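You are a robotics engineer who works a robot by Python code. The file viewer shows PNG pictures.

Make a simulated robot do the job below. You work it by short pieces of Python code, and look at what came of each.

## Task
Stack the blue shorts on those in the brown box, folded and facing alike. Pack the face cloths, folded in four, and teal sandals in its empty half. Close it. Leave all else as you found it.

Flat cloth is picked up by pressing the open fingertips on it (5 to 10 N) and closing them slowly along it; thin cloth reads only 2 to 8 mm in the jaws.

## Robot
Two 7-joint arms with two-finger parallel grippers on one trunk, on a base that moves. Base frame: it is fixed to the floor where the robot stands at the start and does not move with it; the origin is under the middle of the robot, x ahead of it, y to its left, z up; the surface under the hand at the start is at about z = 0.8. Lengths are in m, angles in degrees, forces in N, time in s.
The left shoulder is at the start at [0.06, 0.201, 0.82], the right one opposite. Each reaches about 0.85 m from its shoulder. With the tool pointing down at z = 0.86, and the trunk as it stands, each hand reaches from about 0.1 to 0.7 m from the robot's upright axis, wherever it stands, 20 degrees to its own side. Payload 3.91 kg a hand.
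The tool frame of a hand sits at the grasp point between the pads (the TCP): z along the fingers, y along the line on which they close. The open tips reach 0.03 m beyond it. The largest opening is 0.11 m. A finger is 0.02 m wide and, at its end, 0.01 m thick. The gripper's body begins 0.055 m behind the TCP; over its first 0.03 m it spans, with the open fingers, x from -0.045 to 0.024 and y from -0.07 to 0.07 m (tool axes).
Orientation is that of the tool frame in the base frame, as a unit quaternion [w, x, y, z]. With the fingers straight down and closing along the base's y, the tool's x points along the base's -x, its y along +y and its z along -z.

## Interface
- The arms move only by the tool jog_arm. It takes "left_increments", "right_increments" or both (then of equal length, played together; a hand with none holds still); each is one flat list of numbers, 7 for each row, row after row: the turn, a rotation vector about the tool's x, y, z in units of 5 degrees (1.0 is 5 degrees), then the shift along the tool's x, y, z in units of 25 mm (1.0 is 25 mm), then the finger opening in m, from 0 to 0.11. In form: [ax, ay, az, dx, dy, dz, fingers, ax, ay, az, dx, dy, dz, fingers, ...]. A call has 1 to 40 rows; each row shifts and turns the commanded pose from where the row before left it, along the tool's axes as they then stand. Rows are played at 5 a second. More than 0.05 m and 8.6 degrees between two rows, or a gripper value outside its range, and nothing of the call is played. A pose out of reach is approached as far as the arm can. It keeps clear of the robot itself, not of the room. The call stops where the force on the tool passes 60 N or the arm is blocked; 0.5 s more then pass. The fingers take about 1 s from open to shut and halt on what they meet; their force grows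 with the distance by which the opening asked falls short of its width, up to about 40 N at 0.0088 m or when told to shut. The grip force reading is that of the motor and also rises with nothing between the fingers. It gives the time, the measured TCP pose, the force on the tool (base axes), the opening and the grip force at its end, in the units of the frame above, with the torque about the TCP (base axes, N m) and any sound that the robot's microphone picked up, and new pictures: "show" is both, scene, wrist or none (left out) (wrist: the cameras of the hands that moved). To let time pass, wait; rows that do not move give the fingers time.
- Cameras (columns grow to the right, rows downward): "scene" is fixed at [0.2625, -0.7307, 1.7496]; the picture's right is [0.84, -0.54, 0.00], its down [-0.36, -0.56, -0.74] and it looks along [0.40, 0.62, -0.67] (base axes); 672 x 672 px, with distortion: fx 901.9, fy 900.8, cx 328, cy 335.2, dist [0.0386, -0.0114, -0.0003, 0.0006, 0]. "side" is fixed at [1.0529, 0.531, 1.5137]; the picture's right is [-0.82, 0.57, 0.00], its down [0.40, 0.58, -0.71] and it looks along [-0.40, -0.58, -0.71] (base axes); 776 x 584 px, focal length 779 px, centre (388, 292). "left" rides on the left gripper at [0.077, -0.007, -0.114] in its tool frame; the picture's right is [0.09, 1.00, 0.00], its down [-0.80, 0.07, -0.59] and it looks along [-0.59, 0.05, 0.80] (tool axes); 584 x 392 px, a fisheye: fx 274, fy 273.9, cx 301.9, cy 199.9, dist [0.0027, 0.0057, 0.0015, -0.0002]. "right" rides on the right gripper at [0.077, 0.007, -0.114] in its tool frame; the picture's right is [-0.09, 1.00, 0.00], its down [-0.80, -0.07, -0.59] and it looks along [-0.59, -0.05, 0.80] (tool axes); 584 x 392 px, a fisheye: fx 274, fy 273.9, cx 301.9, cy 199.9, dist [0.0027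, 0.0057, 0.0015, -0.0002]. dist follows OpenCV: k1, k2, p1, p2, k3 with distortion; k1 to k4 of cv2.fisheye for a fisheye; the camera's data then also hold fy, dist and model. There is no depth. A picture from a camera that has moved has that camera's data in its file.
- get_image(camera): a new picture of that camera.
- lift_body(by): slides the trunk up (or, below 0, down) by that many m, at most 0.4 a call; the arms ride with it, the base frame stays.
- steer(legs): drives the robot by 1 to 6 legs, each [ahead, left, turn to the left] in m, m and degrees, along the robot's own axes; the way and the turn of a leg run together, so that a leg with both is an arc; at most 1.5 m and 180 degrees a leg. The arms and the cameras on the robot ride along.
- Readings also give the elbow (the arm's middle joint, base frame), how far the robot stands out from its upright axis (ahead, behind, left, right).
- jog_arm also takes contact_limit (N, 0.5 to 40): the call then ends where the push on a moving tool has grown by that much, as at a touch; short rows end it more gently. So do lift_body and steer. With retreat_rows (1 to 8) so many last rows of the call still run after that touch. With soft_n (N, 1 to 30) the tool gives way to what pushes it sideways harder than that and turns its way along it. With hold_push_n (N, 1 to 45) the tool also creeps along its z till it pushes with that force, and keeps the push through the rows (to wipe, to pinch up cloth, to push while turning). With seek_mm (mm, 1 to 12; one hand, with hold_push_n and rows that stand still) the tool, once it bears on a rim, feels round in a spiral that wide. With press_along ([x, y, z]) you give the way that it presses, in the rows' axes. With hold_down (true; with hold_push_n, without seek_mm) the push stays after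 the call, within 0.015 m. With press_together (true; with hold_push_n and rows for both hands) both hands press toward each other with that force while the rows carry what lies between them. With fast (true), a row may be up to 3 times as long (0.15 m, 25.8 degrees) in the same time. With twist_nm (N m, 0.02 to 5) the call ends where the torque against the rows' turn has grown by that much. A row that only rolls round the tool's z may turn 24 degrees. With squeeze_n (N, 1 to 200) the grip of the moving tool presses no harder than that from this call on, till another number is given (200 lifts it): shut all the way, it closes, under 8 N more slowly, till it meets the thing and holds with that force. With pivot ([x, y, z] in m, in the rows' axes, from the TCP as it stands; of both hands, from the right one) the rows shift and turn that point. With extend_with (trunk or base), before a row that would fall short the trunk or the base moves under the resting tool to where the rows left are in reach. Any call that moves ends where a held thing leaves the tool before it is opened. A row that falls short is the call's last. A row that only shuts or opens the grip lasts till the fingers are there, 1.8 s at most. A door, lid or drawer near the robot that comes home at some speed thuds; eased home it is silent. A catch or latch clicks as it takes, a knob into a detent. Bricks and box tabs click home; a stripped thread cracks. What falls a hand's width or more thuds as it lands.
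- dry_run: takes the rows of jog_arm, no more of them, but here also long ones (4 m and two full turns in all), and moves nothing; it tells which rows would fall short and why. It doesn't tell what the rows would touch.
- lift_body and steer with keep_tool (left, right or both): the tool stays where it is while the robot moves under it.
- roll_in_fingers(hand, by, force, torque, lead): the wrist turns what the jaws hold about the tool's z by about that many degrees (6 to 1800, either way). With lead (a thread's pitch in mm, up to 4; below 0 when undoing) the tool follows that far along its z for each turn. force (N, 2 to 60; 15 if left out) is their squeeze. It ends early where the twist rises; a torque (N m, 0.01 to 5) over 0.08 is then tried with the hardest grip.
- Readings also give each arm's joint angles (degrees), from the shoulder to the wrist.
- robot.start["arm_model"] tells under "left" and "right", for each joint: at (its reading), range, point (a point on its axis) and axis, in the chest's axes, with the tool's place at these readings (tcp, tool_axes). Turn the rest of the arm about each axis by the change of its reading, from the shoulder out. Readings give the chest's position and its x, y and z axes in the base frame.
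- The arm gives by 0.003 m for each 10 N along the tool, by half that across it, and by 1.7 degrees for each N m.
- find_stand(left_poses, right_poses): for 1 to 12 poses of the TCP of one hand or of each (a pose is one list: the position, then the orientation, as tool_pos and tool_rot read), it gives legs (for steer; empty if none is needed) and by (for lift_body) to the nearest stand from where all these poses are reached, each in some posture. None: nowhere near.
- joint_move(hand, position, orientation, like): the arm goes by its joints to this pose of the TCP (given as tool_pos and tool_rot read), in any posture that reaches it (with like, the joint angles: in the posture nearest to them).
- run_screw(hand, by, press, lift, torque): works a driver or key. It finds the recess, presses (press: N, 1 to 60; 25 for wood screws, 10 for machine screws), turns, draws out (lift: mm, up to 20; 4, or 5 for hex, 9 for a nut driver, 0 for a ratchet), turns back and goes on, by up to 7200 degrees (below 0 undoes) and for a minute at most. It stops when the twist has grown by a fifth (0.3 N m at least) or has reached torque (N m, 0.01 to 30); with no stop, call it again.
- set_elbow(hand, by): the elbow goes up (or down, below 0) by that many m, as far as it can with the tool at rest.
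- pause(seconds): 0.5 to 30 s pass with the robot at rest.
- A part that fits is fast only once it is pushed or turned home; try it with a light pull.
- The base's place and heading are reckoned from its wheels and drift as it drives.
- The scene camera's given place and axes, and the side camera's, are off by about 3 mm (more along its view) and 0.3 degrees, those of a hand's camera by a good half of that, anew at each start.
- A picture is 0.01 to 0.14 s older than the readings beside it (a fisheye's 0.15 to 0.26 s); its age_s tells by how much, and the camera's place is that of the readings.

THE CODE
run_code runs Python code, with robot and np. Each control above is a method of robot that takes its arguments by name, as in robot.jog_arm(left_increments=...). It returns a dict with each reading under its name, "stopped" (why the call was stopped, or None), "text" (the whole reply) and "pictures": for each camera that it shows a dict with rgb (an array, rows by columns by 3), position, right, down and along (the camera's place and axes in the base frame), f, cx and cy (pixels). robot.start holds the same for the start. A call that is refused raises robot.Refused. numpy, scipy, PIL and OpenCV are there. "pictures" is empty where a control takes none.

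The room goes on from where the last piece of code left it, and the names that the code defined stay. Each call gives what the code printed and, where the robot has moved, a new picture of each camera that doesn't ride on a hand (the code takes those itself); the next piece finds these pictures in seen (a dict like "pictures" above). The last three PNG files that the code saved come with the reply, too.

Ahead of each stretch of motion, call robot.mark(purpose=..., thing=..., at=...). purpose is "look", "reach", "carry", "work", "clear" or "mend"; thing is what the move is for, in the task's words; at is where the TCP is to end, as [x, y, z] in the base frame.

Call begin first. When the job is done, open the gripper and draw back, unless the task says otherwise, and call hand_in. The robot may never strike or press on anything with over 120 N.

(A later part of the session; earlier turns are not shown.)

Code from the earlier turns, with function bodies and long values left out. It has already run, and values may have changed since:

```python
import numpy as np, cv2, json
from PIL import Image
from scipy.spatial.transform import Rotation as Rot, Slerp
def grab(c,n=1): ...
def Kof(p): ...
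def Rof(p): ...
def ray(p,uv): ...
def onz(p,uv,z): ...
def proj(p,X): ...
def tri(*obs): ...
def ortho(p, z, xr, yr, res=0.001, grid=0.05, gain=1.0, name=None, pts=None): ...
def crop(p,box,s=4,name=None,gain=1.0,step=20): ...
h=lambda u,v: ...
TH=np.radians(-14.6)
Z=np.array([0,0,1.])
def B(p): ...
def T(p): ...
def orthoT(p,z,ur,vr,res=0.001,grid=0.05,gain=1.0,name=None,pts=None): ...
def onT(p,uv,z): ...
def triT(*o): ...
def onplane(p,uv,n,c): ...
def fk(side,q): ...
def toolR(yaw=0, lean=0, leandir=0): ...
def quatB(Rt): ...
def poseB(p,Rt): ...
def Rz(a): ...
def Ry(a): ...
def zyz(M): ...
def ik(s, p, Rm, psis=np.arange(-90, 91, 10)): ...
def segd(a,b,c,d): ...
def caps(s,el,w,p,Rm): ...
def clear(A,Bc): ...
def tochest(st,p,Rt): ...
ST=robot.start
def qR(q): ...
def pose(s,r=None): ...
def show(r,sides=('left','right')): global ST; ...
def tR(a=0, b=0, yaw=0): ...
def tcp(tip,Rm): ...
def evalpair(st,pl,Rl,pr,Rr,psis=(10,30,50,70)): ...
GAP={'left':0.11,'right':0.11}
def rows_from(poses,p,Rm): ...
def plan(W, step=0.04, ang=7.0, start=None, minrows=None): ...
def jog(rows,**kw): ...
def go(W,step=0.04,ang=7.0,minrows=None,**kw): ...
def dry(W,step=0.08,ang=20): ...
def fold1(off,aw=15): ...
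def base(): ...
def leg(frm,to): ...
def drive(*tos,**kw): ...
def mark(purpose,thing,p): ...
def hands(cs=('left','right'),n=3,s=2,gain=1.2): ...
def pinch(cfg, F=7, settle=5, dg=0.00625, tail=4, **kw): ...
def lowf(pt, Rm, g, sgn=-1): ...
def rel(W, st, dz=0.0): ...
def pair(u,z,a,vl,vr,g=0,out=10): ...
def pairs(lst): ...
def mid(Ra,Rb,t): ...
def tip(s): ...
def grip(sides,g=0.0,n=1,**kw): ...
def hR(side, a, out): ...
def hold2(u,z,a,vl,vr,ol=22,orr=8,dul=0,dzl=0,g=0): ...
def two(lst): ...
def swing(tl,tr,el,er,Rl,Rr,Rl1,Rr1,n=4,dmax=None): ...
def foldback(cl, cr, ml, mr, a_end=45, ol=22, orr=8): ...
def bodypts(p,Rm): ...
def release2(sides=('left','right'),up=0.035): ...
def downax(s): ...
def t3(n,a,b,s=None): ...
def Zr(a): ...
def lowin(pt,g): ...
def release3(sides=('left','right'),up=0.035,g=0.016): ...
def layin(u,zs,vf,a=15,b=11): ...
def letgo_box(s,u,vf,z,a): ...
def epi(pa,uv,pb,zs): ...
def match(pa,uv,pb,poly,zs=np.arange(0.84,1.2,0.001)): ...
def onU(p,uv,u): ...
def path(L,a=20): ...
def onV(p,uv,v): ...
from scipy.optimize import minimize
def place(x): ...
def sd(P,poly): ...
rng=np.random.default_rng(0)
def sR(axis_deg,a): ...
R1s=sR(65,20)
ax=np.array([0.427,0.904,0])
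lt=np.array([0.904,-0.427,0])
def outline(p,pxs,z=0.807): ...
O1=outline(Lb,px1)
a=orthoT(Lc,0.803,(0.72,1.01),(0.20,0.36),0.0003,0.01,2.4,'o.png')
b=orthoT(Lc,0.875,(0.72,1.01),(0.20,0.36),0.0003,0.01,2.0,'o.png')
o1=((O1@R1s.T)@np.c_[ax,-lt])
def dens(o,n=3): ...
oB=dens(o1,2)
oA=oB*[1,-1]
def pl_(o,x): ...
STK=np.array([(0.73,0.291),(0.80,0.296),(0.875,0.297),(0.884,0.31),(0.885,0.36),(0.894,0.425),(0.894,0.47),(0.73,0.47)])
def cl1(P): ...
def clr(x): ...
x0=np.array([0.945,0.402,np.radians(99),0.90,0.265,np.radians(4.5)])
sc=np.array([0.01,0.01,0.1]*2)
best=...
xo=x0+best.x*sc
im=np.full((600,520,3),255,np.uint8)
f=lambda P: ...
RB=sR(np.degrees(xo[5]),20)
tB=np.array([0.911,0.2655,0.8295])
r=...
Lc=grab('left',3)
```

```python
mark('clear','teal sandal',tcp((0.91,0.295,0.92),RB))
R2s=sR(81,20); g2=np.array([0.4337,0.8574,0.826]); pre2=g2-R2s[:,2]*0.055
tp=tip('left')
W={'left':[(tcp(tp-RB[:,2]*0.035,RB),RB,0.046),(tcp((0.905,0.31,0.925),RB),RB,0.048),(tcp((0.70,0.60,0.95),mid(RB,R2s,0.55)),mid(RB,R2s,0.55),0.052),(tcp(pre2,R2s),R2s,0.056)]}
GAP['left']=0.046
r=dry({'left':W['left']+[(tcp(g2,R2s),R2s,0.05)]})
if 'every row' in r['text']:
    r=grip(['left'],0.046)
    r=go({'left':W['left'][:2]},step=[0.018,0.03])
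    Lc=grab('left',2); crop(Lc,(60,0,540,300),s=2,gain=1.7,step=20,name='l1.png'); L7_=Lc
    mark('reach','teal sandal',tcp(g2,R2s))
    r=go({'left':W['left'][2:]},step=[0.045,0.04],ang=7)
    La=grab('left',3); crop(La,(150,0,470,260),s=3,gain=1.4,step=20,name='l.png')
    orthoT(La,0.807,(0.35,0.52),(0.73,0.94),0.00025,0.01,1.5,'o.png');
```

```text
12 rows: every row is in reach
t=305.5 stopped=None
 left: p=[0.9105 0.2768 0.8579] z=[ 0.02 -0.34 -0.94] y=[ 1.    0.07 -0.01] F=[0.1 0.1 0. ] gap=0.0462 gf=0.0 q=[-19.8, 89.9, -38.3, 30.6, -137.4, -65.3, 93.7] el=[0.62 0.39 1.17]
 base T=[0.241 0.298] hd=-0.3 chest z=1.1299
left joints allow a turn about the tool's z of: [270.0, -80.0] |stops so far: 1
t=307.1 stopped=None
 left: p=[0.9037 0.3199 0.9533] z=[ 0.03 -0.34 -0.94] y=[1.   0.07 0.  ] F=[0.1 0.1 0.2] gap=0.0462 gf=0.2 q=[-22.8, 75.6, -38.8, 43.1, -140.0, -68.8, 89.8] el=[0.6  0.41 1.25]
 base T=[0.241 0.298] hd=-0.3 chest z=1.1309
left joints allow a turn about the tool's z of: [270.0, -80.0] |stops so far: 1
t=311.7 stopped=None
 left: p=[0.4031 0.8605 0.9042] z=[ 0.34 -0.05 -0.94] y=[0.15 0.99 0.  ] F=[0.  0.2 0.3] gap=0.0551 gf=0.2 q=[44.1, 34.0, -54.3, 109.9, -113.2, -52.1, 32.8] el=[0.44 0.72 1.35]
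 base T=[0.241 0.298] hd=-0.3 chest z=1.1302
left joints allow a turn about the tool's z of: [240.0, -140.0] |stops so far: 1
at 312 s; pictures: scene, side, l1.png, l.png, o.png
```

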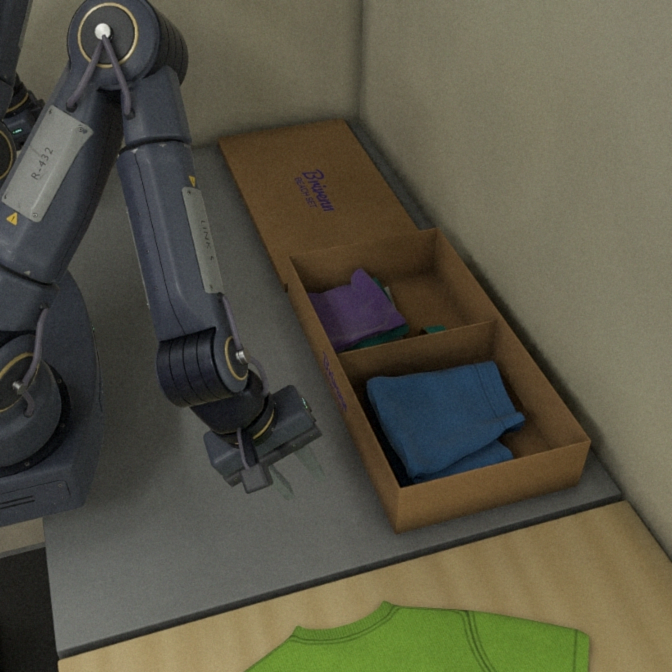

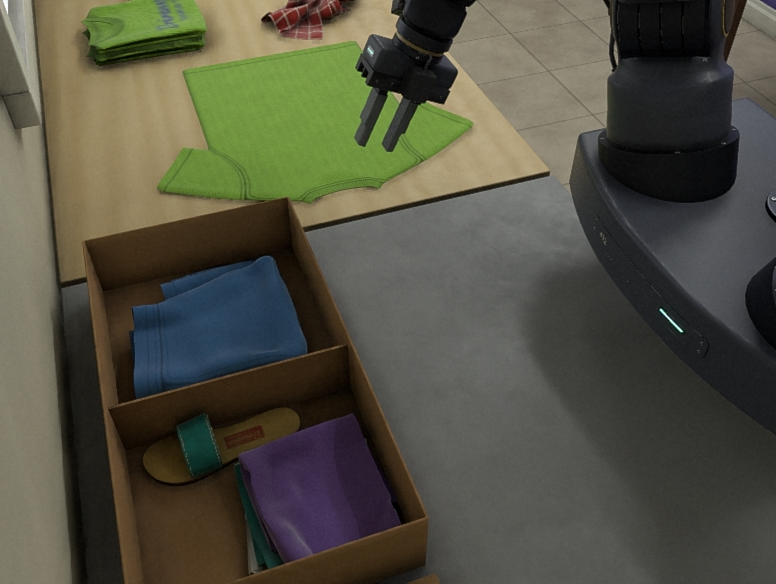

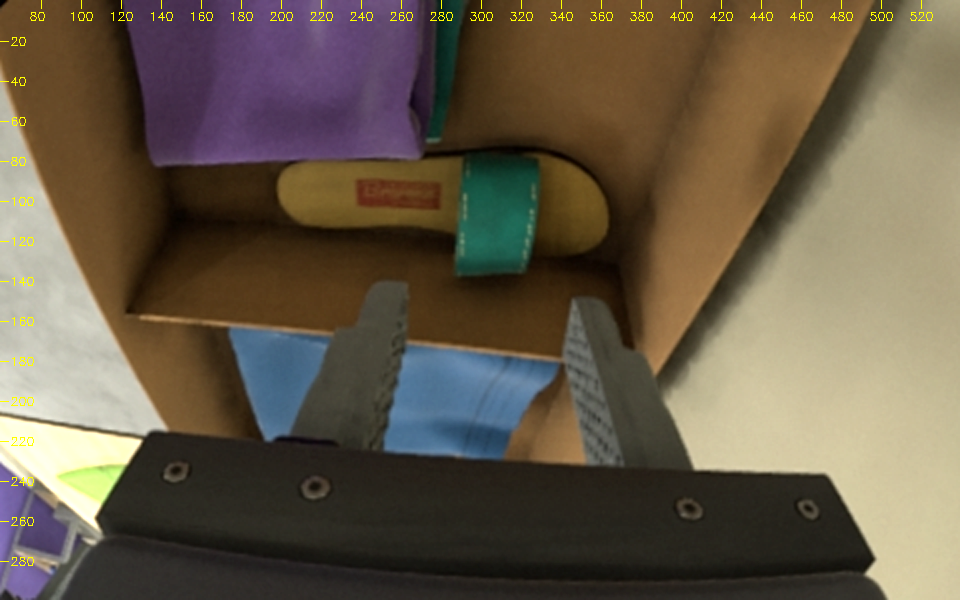

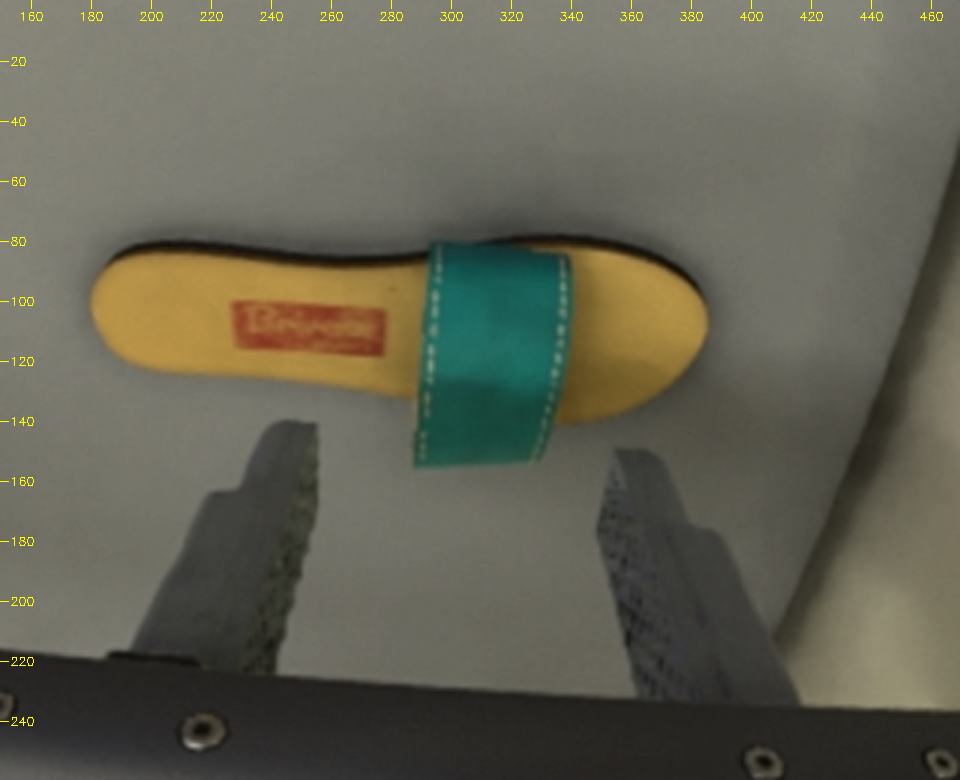

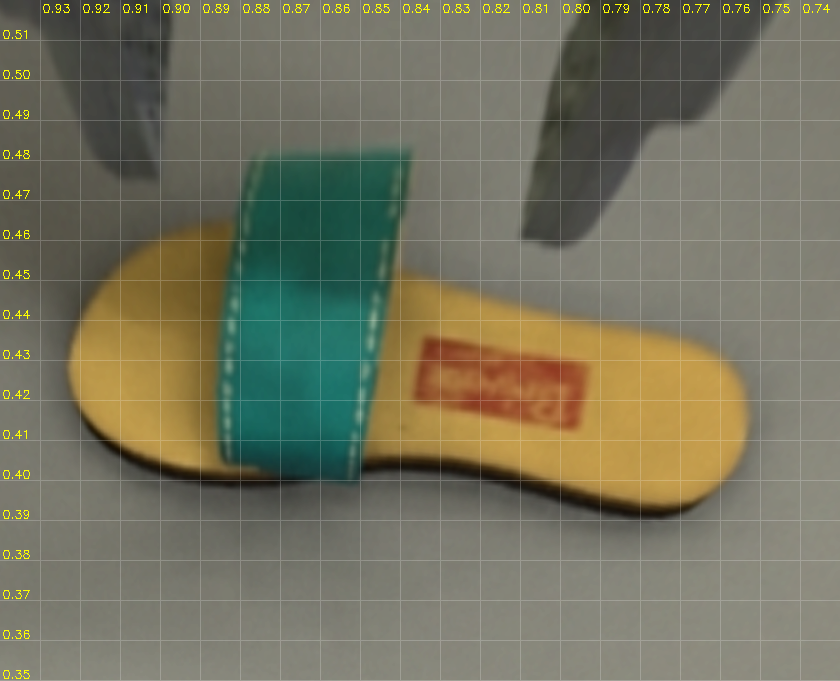

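```python
ax=np.array([0.156,0.988,0]); lt=np.array([0.988,-0.156,0])
g2=ax*0.9187+lt*0.2960+Z*0.826; print(g2)
mark('reach','teal sandal',tcp(g2,R2s))
r=go({'left':[(tcp(g2-R2s[:,2]*0.025,R2s),R2s,0.05),(tcp(g2,R2s),R2s,0.048)]},step=0.018)
r=grip(['left'],squeeze_n=12)
Lb=grab('left',3); crop(Lb,(120,30,480,260),s=3,gain=1.4,step=20,name='l.png');
orthoT(L7_,0.81,(0.72,1.01),(0.20,0.40),0.0003,0.01,2.2,'o.png');
```

```text
[0.4358 0.8615 0.826 ]
t=313.0 stopped=None
 left: p=[0.4264 0.8632 0.8539] z=[ 0.34 -0.05 -0.94] y=[ 0.16  0.99 -0.  ] F=[0.1 0.5 0.6] gap=0.0491 gf=0.1 q=[46.7, 42.0, -48.2, 107.0, -105.2, -49.0, 29.8] el=[0.46 0.74 1.31]
 base T=[0.241 0.298] hd=-0.3 chest z=1.1302
left joints allow a turn about the tool's z of: [240.0, -140.0] |stops so far: 1
t=315.1 stopped=None
 left: p=[0.4264 0.8627 0.8536] z=[ 0.33 -0.06 -0.94] y=[ 0.16  0.99 -0.01] F=[0.2 0.1 0.7] gap=0.0321 gf=8.6 q=[46.5, 42.1, -48.4, 106.9, -105.6, -49.0, 30.3] el=[0.46 0.74 1.31]
 base T=[0.241 0.298] hd=-0.3 chest z=1.1302
left joints allow a turn about the tool's z of: [240.0, -140.0] |stops so far: 1
at 315 s; pictures: scene, side, l.png, o.png
```

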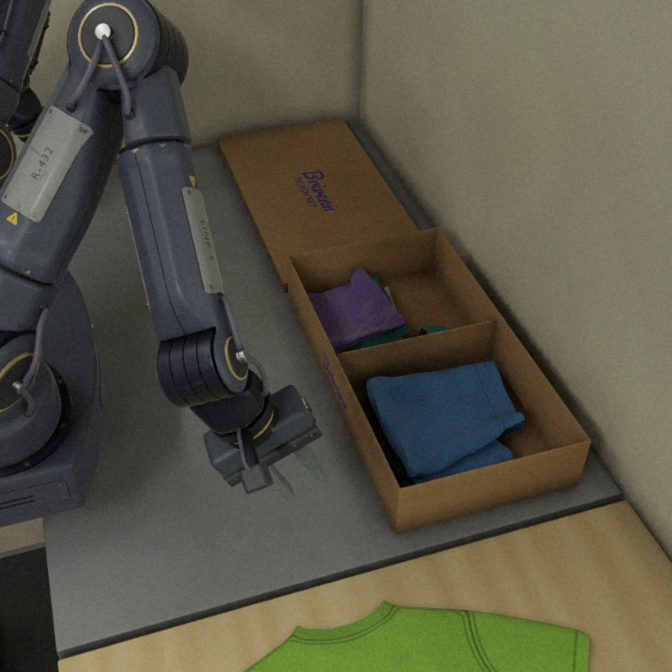

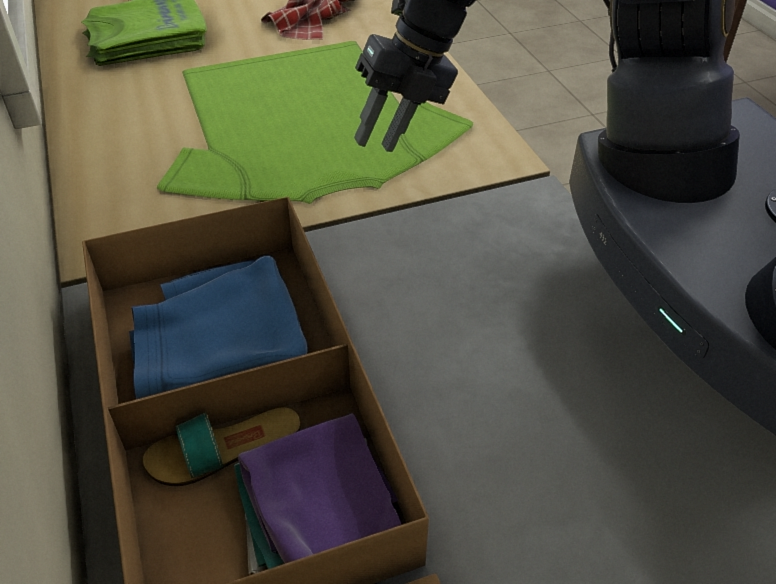

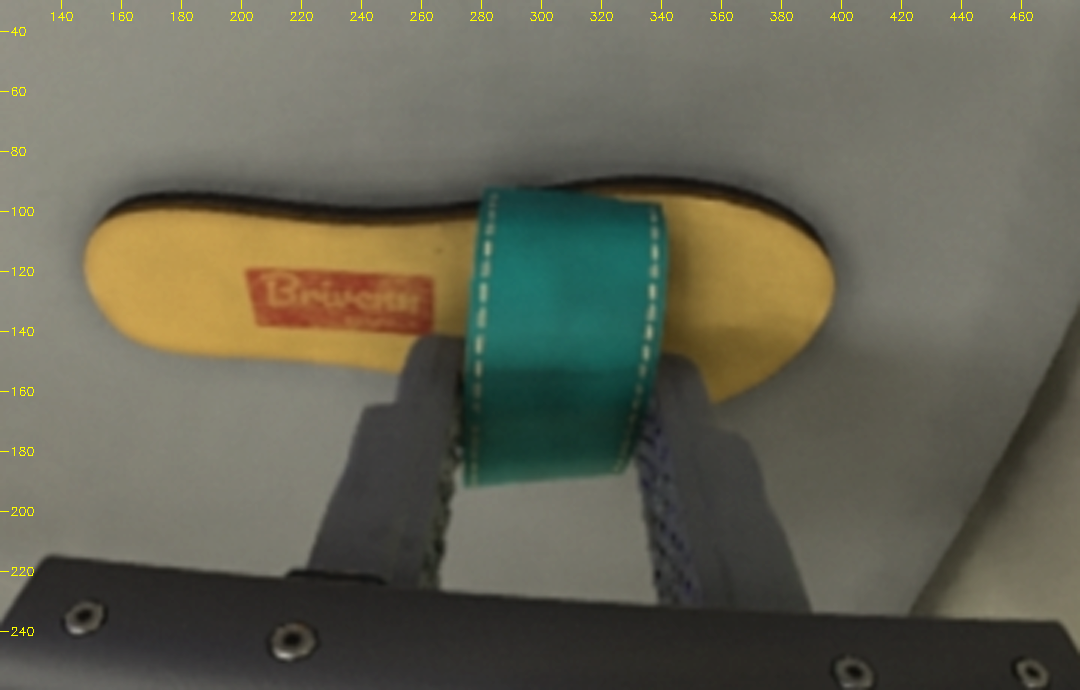

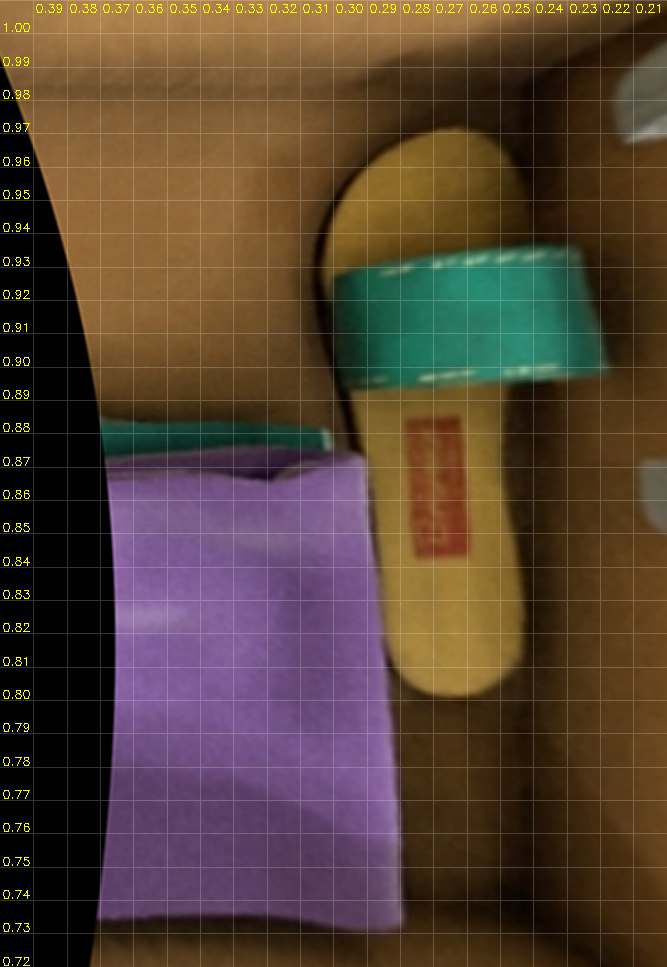

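```python
px2=[(147.5,117),(150,108),(158,101),(175,98.5),(200,100.5),(240,104),(278,102),(315,94),(340,94),(360,96),(378,102),(392,112),(397.5,125),(394,138),(383,151),(370,159),(357,164),(330,165),(300,161),(275,157),(252,153.5),(220,149.5),(190,148),(170,145),(157,137),(150,127)]
O2=outline(Lb,px2); Rn=pose('left')[1]
oA=dens((O2@Rn.T)@np.c_[ax,-lt],2); print(oA.min(0),oA.max(0))
PB=np.array([(0.971,0.265),(0.968,0.277),(0.96,0.29),(0.95,0.297),(0.935,0.302),(0.925,0.3035),(0.90,0.299),(0.87,0.293),(0.80,0.28),(0.80,0.245),(0.95,0.243),(0.965,0.25)])
def clA(x):
    P=pl_(oA,x); return min(0.9875-P[:,0].max(),0.463-P[:,1].max(),sd(P,STK).min(),sd(P,PB).min())
x0=np.array([0.94,0.40,np.radians(103)]); sc=np.array([0.01,0.01,0.1])
o=minimize(lambda z:-clA(x0+z*sc),np.zeros(3),method='Nelder-Mead',options=dict(initial_simplex=np.vstack([np.zeros(3),np.eye(3)*0.3])))
xA=x0+o.x*sc; print(-o.fun,xA[:2],np.degrees(xA[2]))
for an in (98,101,104,107):
    o=minimize(lambda z:-clA(np.r_[x0[:2]+z*0.01,np.radians(an)]),np.zeros(2),method='Nelder-Mead',options=dict(initial_simplex=np.vstack([np.zeros(2),np.eye(2)*0.3]))); print(an,-o.fun,x0[:2]+o.x*0.01)
RA=sR(np.degrees(xA[2]),20); tA=np.array([xA[0],xA[1],0.8295])
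W={'left':[(tcp(g2+[0.004,-0.004,0.04],R2s),R2s,0),(tcp((0.62,0.70,0.935),mid(R2s,RA,0.4)),mid(R2s,RA,0.4),0),(tcp((0.87,0.45,0.95),RA),RA,0),(tcp(tA+[-0.002,0,0.098],RA),RA,0)]}
r=dry({'left':W['left']+[(tcp(tA,RA),RA,0)]})
if 'every row' in r['text']:
    mark('carry','teal sandal',tcp(tA,RA))
    r=go(W,step=[0.02,0.04,0.04,0.025],ang=7)
    Lc=grab('left',3); crop(Lc,(60,0,540,300),s=3,gain=1.7,step=20,name='l.png')
```

```text
[-0.1052 -0.022 ] [0.0573 0.0383]
0.005776410719364023 [0.9451 0.4049] 105.73039565600816
98 0.004355399384884976 [0.9583 0.4033]
101 0.004783532716772565 [0.9534 0.4039]
104 0.005361114405204481 [0.9481 0.4045]
107 0.00450523191724117 [0.9444 0.4029]
11 rows: left hand would fall short: row 10, 11 (row 10: joint 7 at its end (1 is at the shoulder); short by 0.028 m and 1.0 degrees; another posture of the arm reaches the last pose; with extend_with the robot looks for a place from which the rows are in reach)
at 315 s; pictures: scene, side
```

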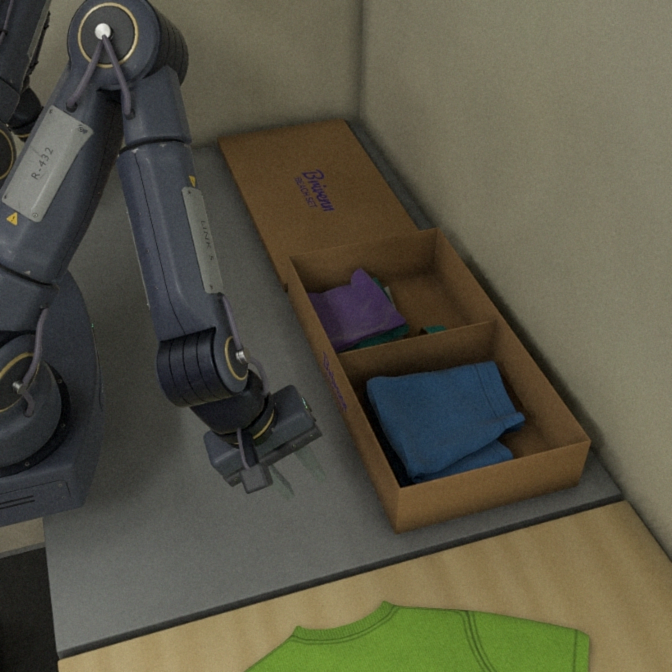

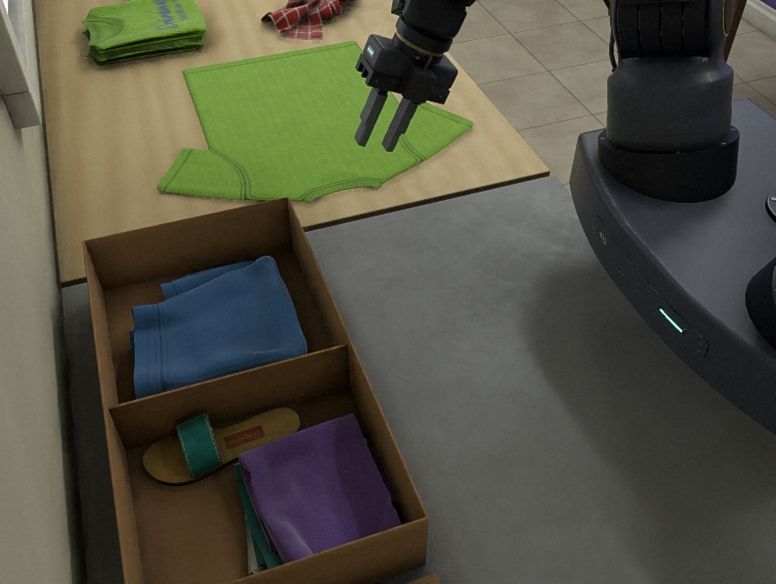

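```python
AM=robot.start['arm_model']; print(AM['left'].keys() if isinstance(AM['left'],dict) else AM['left'])
print({k:v for k,v in AM['left'].items()})
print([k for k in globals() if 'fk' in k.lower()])
```

```text
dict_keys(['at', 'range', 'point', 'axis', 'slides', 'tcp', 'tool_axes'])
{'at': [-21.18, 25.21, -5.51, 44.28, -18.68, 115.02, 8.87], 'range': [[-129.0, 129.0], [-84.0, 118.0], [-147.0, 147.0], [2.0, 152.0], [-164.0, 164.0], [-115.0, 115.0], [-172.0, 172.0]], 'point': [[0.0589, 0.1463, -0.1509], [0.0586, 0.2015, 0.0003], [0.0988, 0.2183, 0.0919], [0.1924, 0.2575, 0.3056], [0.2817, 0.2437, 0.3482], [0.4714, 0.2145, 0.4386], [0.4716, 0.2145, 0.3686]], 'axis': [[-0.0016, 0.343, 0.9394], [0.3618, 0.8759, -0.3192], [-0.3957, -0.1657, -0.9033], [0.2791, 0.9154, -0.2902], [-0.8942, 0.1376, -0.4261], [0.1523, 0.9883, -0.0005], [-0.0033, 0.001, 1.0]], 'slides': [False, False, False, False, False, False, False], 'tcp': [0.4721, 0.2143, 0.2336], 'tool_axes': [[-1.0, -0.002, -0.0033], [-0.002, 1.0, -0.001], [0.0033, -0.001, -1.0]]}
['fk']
at 315 s; pictures: none, as the robot has not moved
```

```python
def fkT(s,q,r=None):
    r=r or ST; M=AM[s]; Rm=np.eye(3); t=np.zeros(3); pts=[]
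    for i in range(7):
        a=np.array(M['axis'][i]); p=np.array(M['point'][i]); pts.append(Rm@p+t)
        Ri=Rot.from_rotvec(a/np.linalg.norm(a)*np.radians(q[i]-M['at'][i])).as_matrix()
        t=Rm@(p-Ri@p)+t; Rm=Rm@Ri
    C=np.array(r['chest axes']).T; c=np.array(r['chest position']); Tz=Rot.from_euler('z',-TH).as_matrix()
    f=lambda x:T(C@x+c)
    return f(Rm@np.array(M['tcp'])+t),Tz@C@Rm@np.array(M['tool_axes']).T,f(pts[3]),f(pts[5])
q0=np.array(ST['left_joint angles']); o=fkT('left',q0); print(o[0],pose('left')[0],o[1].round(2),pose('left')[1].round(2),o[2],T(ST['left_elbow']))
from scipy.optimize import least_squares
def ikT(s,p,Rm,qi,w=0.0005,el=None):
    lim=np.array(AM[s]['range'])
    def f(q):
        o=fkT(s,q); e=np.r_[o[0]-p,Rot.from_matrix(Rm.T@o[1]).as_rotvec()*0.3,w*np.radians(q-qi)]
        return e
    o=least_squares(f,np.clip(qi,lim[:,0]+1,lim[:,1]-1),bounds=(lim[:,0],lim[:,1])); return o.x,np.linalg.norm(o.fun[:6])
qa,e=ikT('left',tcp(g2+[0.02,-0.015,0.09],R2s),R2s,q0); print(qa.round(),e)
qb,e=ikT('left',tcp((0.90,0.43,0.945),RA),RA,np.array([-10,70,-10,50,-25,55,35.])); print(qb.round(),e)
for t in np.linspace(0,1,9):
    p,Rm,el,wr=fkT('left',qa+(qb-qa)*t); print(round(t,2),(p+Rm[:,2]*0.03).round(3),Rm[:,2].round(2),Rm[:,1].round(2),el.round(2))
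```

```text
[0.4252 0.8627 0.8539] [0.4264 0.8627 0.8536] [[-0.93  0.16  0.33]
 [ 0.15  0.99 -0.06]
 [-0.34 -0.01 -0.94]] [[-0.93  0.16  0.33]
 [ 0.15  0.99 -0.06]
 [-0.34 -0.01 -0.94]] [0.4584 0.7403 1.3091] [0.4587 0.7385 1.31  ]
[  30.   28.  -60.  111. -120.  -50.   45.] 1.2831703933759915e-06
[-17.  57. -12.  71. -27.  42.  43.] 1.2243019294597582e-06
0.0 [0.456 0.847 0.916] [ 0.34 -0.05 -0.94] [ 0.16  0.99 -0.  ] [0.44 0.68 1.38]
0.12 [0.552 0.884 0.915] [ 0.4   0.11 -0.91] [0.15 0.97 0.19] [0.46 0.67 1.38]
0.25 [0.652 0.893 0.924] [ 0.48  0.24 -0.85] [0.1  0.94 0.32] [0.49 0.65 1.37]
0.38 [0.744 0.873 0.937] [ 0.53  0.32 -0.78] [0.01 0.92 0.39] [0.51 0.63 1.36]
0.5 [0.821 0.827 0.949] [ 0.56  0.37 -0.74] [-0.09  0.92  0.39] [0.53 0.61 1.36]
0.62 [0.878 0.756 0.955] [ 0.56  0.37 -0.74] [-0.18  0.93  0.33] [0.54 0.58 1.35]
0.75 [0.912 0.664 0.954] [ 0.53  0.32 -0.79] [-0.24  0.94  0.23] [0.56 0.55 1.34]
0.88 [0.921 0.553 0.948] [ 0.45  0.23 -0.86] [-0.27  0.96  0.11] [0.57 0.52 1.34]
1.0 [0.9   0.43  0.945] [ 0.33  0.09 -0.94] [-0.27  0.96  0.  ] [0.57 0.48 1.33]
at 315 s; pictures: none, as the robot has not moved
```

```python
def Wpath(pm,a,b,pm2=None):
    Rm=Zr(0)@tR(a,b,0); Rm2=mid(Rm,RA,0.45)
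    return [(tcp(g2+[0.004,-0.004,0.04],R2s),R2s,0),(tcp(pm,Rm),Rm,0),(tcp(pm2 or (0.84,0.52,0.955),Rm2),Rm2,0),(tcp(tA+[-0.002,0,0.098],RA),RA,0)]
for pm,a,b in (((0.62,0.74,0.94),28,10),((0.62,0.74,0.94),32,20),((0.66,0.78,0.94),34,22),((0.56,0.70,0.94),30,15),((0.70,0.82,0.945),34,25)):
    print(pm,a,b); r=dry({'left':Wpath(pm,a,b)+[(tcp(tA,RA),RA,0)]},step=0.04,ang=7)
```

```text
(0.62, 0.74, 0.94) 28 10
23 rows: every row is in reach
(0.62, 0.74, 0.94) 32 20
23 rows: every row is in reach
(0.66, 0.78, 0.94) 34 22
23 rows: every row is in reach
(0.56, 0.7, 0.94) 30 15
23 rows: every row is in reach
(0.7, 0.82, 0.945) 34 25
24 rows: every row is in reach
at 315 s; pictures: scene, side
```

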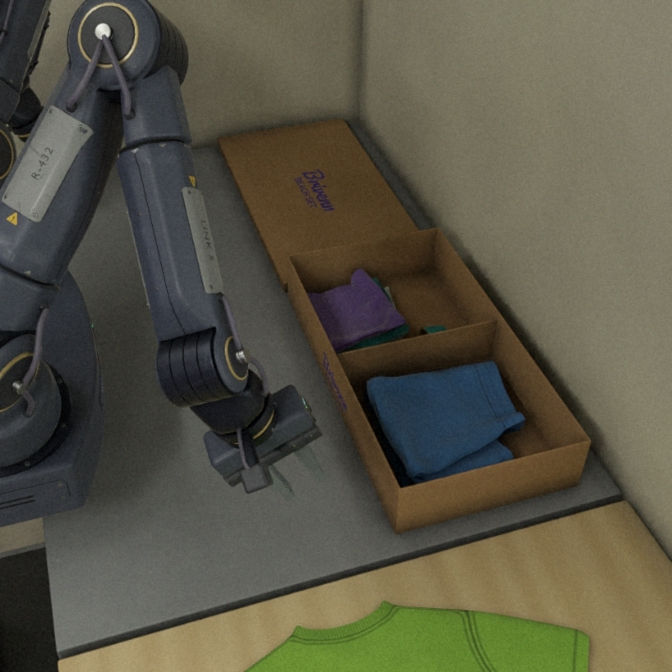

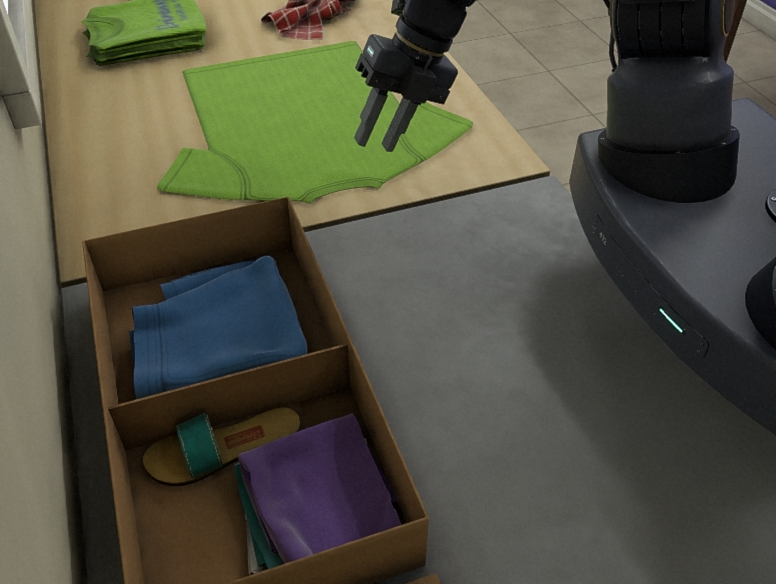

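```python
W={'left':Wpath((0.62,0.74,0.945),31,17,(0.84,0.52,0.965))}
r=dry({'left':W['left']+[(tcp(tA,RA),RA,0)]},step=[0.02,0.04,0.04,0.028,0.02],ang=7)
if 'every row' in r['text']:
    mark('carry','teal sandal',tcp(tA,RA))
    r=go(W,step=[0.02,0.04,0.04,0.028],ang=7)
    Lc=grab('left',3); crop(Lc,(60,0,540,300),s=3,gain=1.7,step=20,name='l.png')
```

```text
27 rows: every row is in reach
t=320.1 stopped=None
 left: p=[0.9335 0.4023 0.9549] z=[ 0.33  0.09 -0.94] y=[-0.27  0.96 -0.  ] F=[-0.3  0.2 -0.2] gap=0.0308 gf=8.8 q=[-25.2, 69.0, -32.2, 56.0, 1.2, 44.8, 27.8] el=[0.59 0.41 1.29]
 base T=[0.241 0.298] hd=-0.3 chest z=1.1302
left joints allow a turn about the tool's z of: [220.0, -160.0] |stops so far: 1
at 320 s; pictures: scene, side, l.png
```

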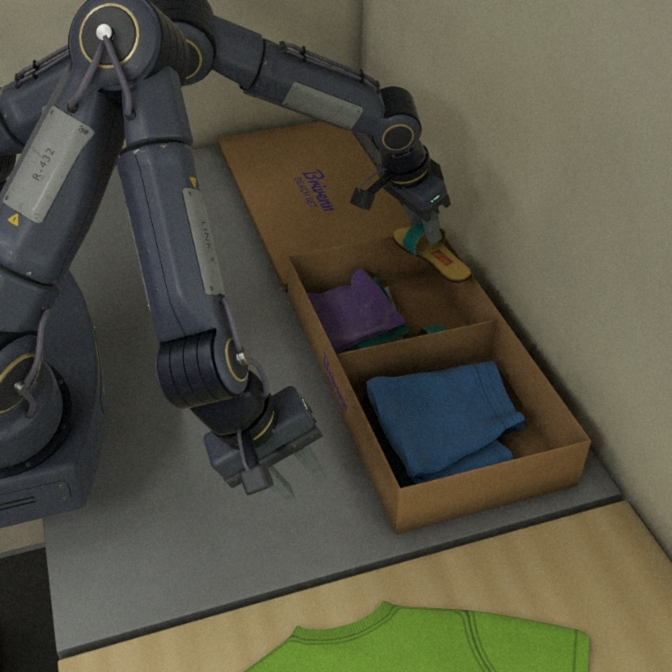

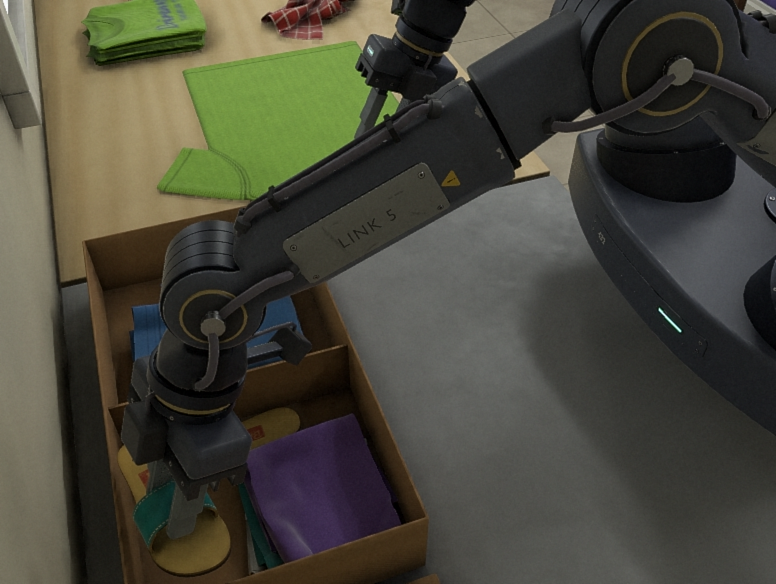

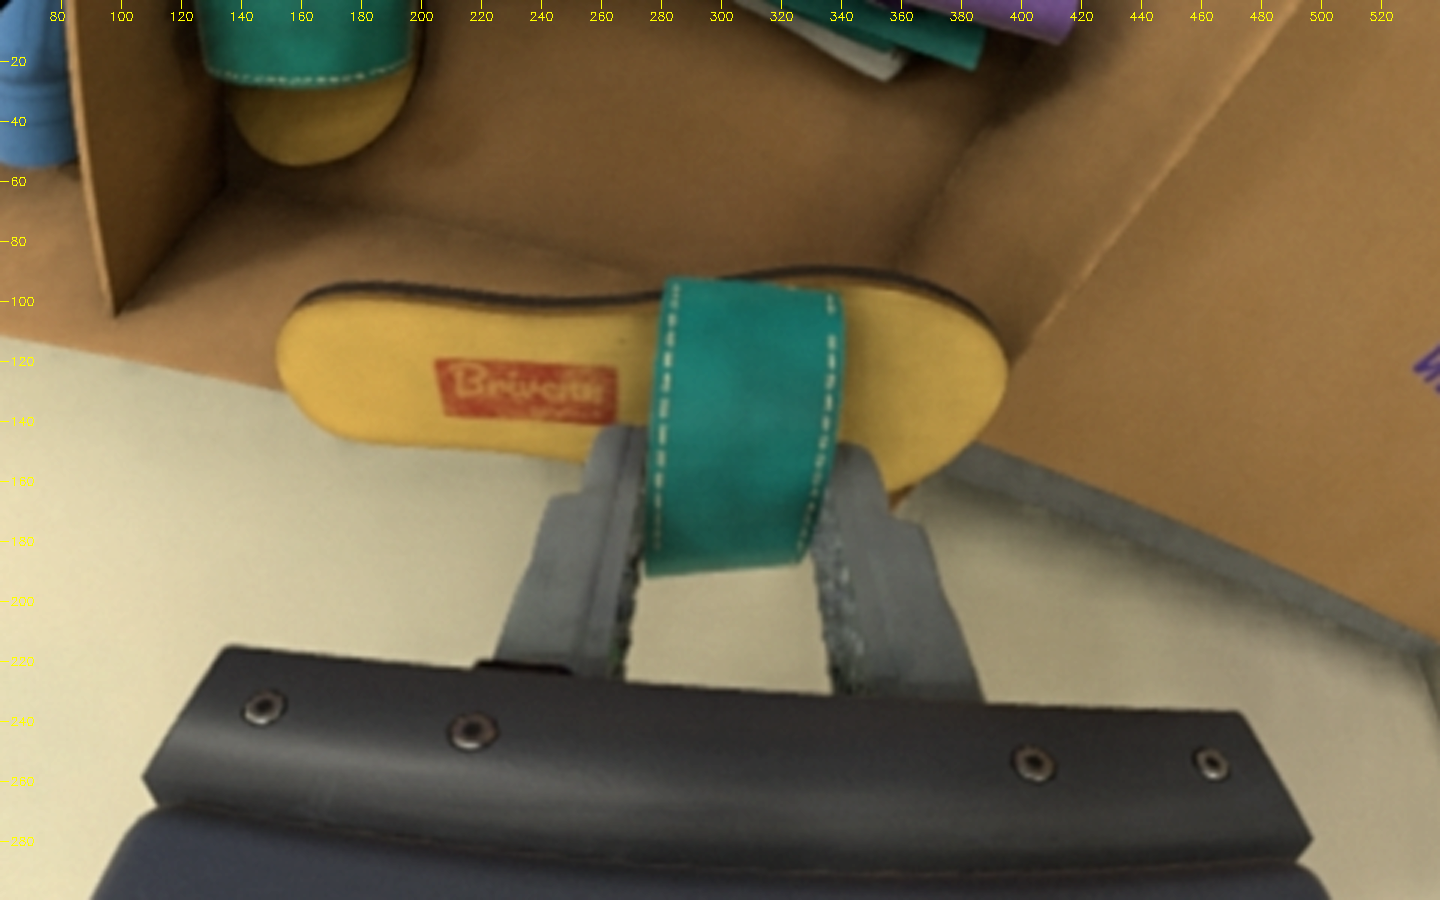

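```python
L8_=Lc
print('left rim',onT(Lc,(470,22),0.889),onT(Lc,(420,90),0.889),onT(Lc,(357,170),0.889))
print('far rim',onT(Lc,(70,113),0.889),onT(Lc,(150,130),0.889))
print('floor',onT(Lc,(135,60),0.803),onT(Lc,(250,88),0.803),onT(Lc,(372,62),0.803))
print('B toe',[onT(Lc,uv,0.81) for uv in ((158,55),(175,51),(188,41),(197,25))])
print('white',onT(Lc,(355,26),0.808),'teal',onT(Lc,(385,23),0.83))
P=pl_(oA,xA); print(P.min(0),P.max(0),P[P[:,1].argmin()])
```

```text
left rim [0.8315 0.4614 0.889 ] [0.8871 0.4629 0.889 ] [0.9755 0.4643 0.889 ]
far rim [0.9889 0.212  0.889 ] [0.9897 0.2928 0.889 ]
floor [0.9852 0.236  0.803 ] [0.9893 0.3621 0.803 ] [0.9175 0.4597 0.803 ]
B toe [array([0.9702, 0.2657, 0.81  ]), array([0.9624, 0.2832, 0.81  ]), array([0.9492, 0.2949, 0.81  ]), array([0.9316, 0.301 , 0.81  ])]
white [0.8905 0.4277 0.808 ] teal [0.8717 0.4408 0.83  ]
[0.8998 0.3006] [0.9817 0.4572] [0.9589 0.3006]
at 320 s; pictures: none, as the robot has not moved
```

```python
tA=np.array([0.9450,0.4035,0.8300])
mark('carry','teal sandal',tcp(tA,RA))
r=go({'left':[(tcp(tA+[-0.001,-0.002,0.075],RA),RA,0),(tcp(tA+[0,0,0.012],RA),RA,0)]},step=[0.012,0.014])
if r['stopped'] is None and abs(T(r['left_ft_force'])[2])<2.5:
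    r=go({'left':[(tcp(tA,RA),RA,0)]},step=0.004,contact_limit=4)
Lc=grab('left',3); crop(Lc,(60,0,540,300),s=3,gain=1.7,step=20,name='l.png');
```

```text
t=322.4 stopped=None
 left: p=[0.9347 0.4009 0.8706] z=[ 0.33  0.1  -0.94] y=[-0.28  0.96  0.  ] F=[0.5 0.2 0. ] gap=0.0308 gf=9.0 q=[-21.9, 77.9, -31.5, 53.9, 1.7, 37.8, 29.7] el=[0.61 0.41 1.24]
 base T=[0.241 0.298] hd=-0.3 chest z=1.1302
left joints allow a turn about the tool's z of: [230.0, -160.0] |stops so far: 1
t=323.6 stopped=None
 left: p=[0.9353 0.4012 0.8581] z=[ 0.33  0.09 -0.94] y=[-0.27  0.96  0.  ] F=[ 0.   0.3 -0.5] gap=0.0308 gf=8.8 q=[-21.2, 79.3, -31.1, 53.0, 1.6, 37.1, 29.4] el=[0.61 0.41 1.23]
 base T=[0.241 0.298] hd=-0.3 chest z=1.1302
left joints allow a turn about the tool's z of: [230.0, -170.0] |stops so far: 1
at 324 s; pictures: scene, side, l.png
```

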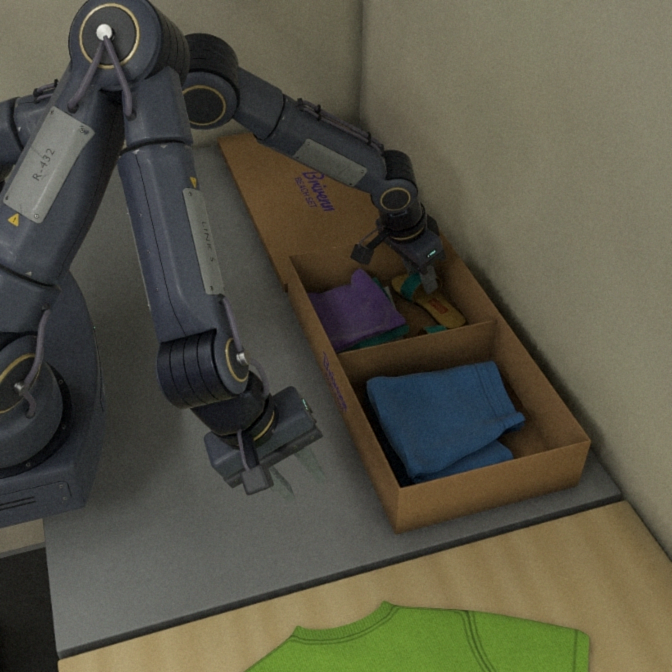

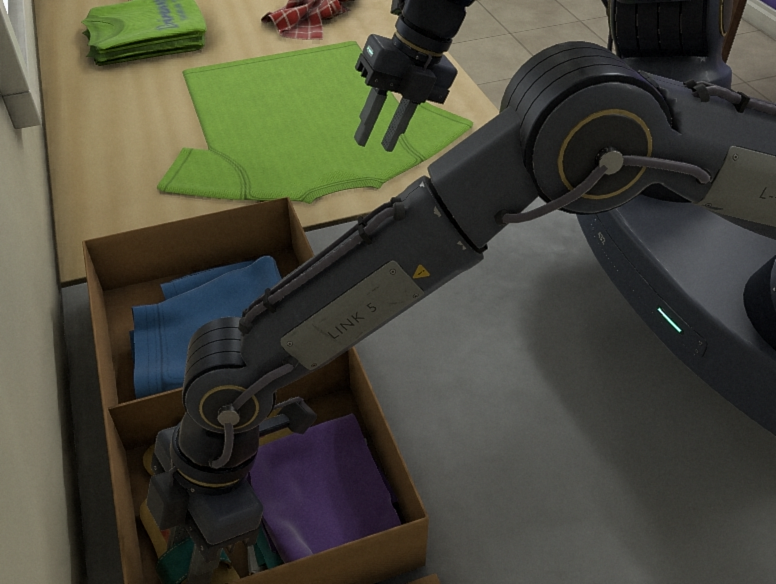

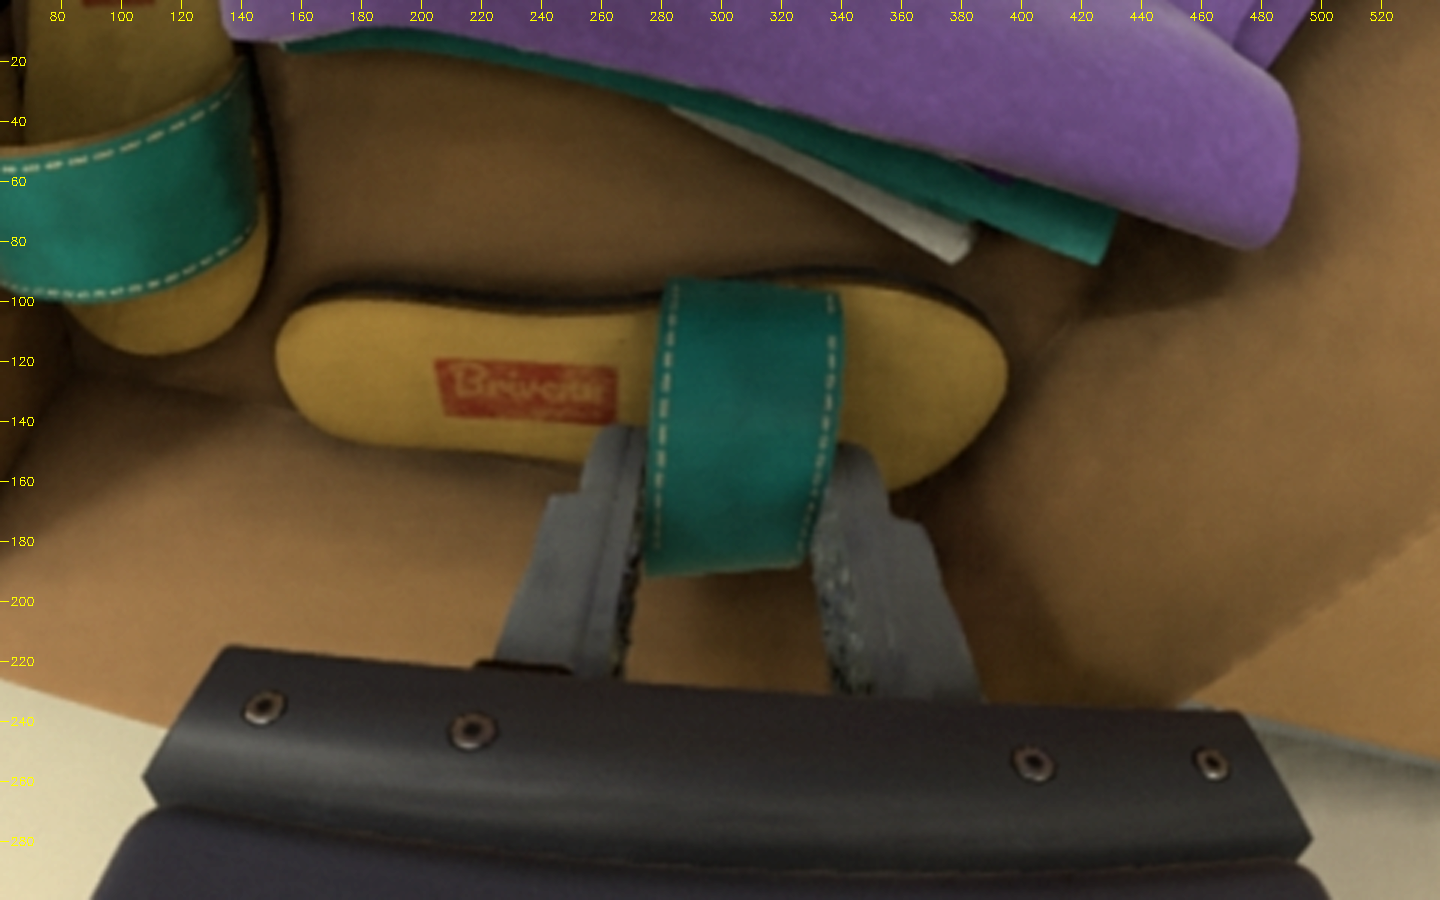

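```python
tp=tip('left')
mark('clear','teal sandal',tcp((0.91,0.41,0.94),RA))
r=grip(['left'],0.046)
r=go({'left':[(tcp(tp-RA[:,2]*0.035,RA),RA,0.046),(tcp((0.91,0.41,0.94),RA),RA,0.046)]},step=[0.018,0.03])
Lc=grab('left',4); L9_=Lc; crop(Lc,(0,0,584,300),s=2,gain=1.6,step=20,name='l.png')
Sx=grab('scene',4); D=grab('side',4); Rk=grab('right',4)
crop(Sx,(200,100,620,540),s=2,gain=1.5,step=20,name='sx.png');
```

```text
t=324.4 stopped=None
 left: p=[0.9356 0.4012 0.8583] z=[ 0.33  0.09 -0.94] y=[-0.27  0.96  0.  ] F=[-0.1  0.3  0.3] gap=0.0459 gf=0.0 q=[-21.1, 79.3, -31.1, 52.9, 1.6, 37.3, 29.4] el=[0.61 0.41 1.23]
 base T=[0.241 0.298] hd=-0.3 chest z=1.1302
left joints allow a turn about the tool's z of: [230.0, -170.0] |stops so far: 1
t=326.0 stopped=None
 left: p=[0.8993 0.4069 0.9683] z=[ 0.33  0.09 -0.94] y=[-0.27  0.96 -0.  ] F=[0.2 0.4 0.6] gap=0.0459 gf=0.0 q=[-28.9, 62.8, -32.9, 67.8, -0.2, 40.0, 28.5] el=[0.56 0.41 1.32]
 base T=[0.241 0.298] hd=-0.3 chest z=1.1302
left joints allow a turn about the tool's z of: [230.0, -170.0] |stops so far: 1
at 326 s; pictures: scene, side, l.png, sx.png
```

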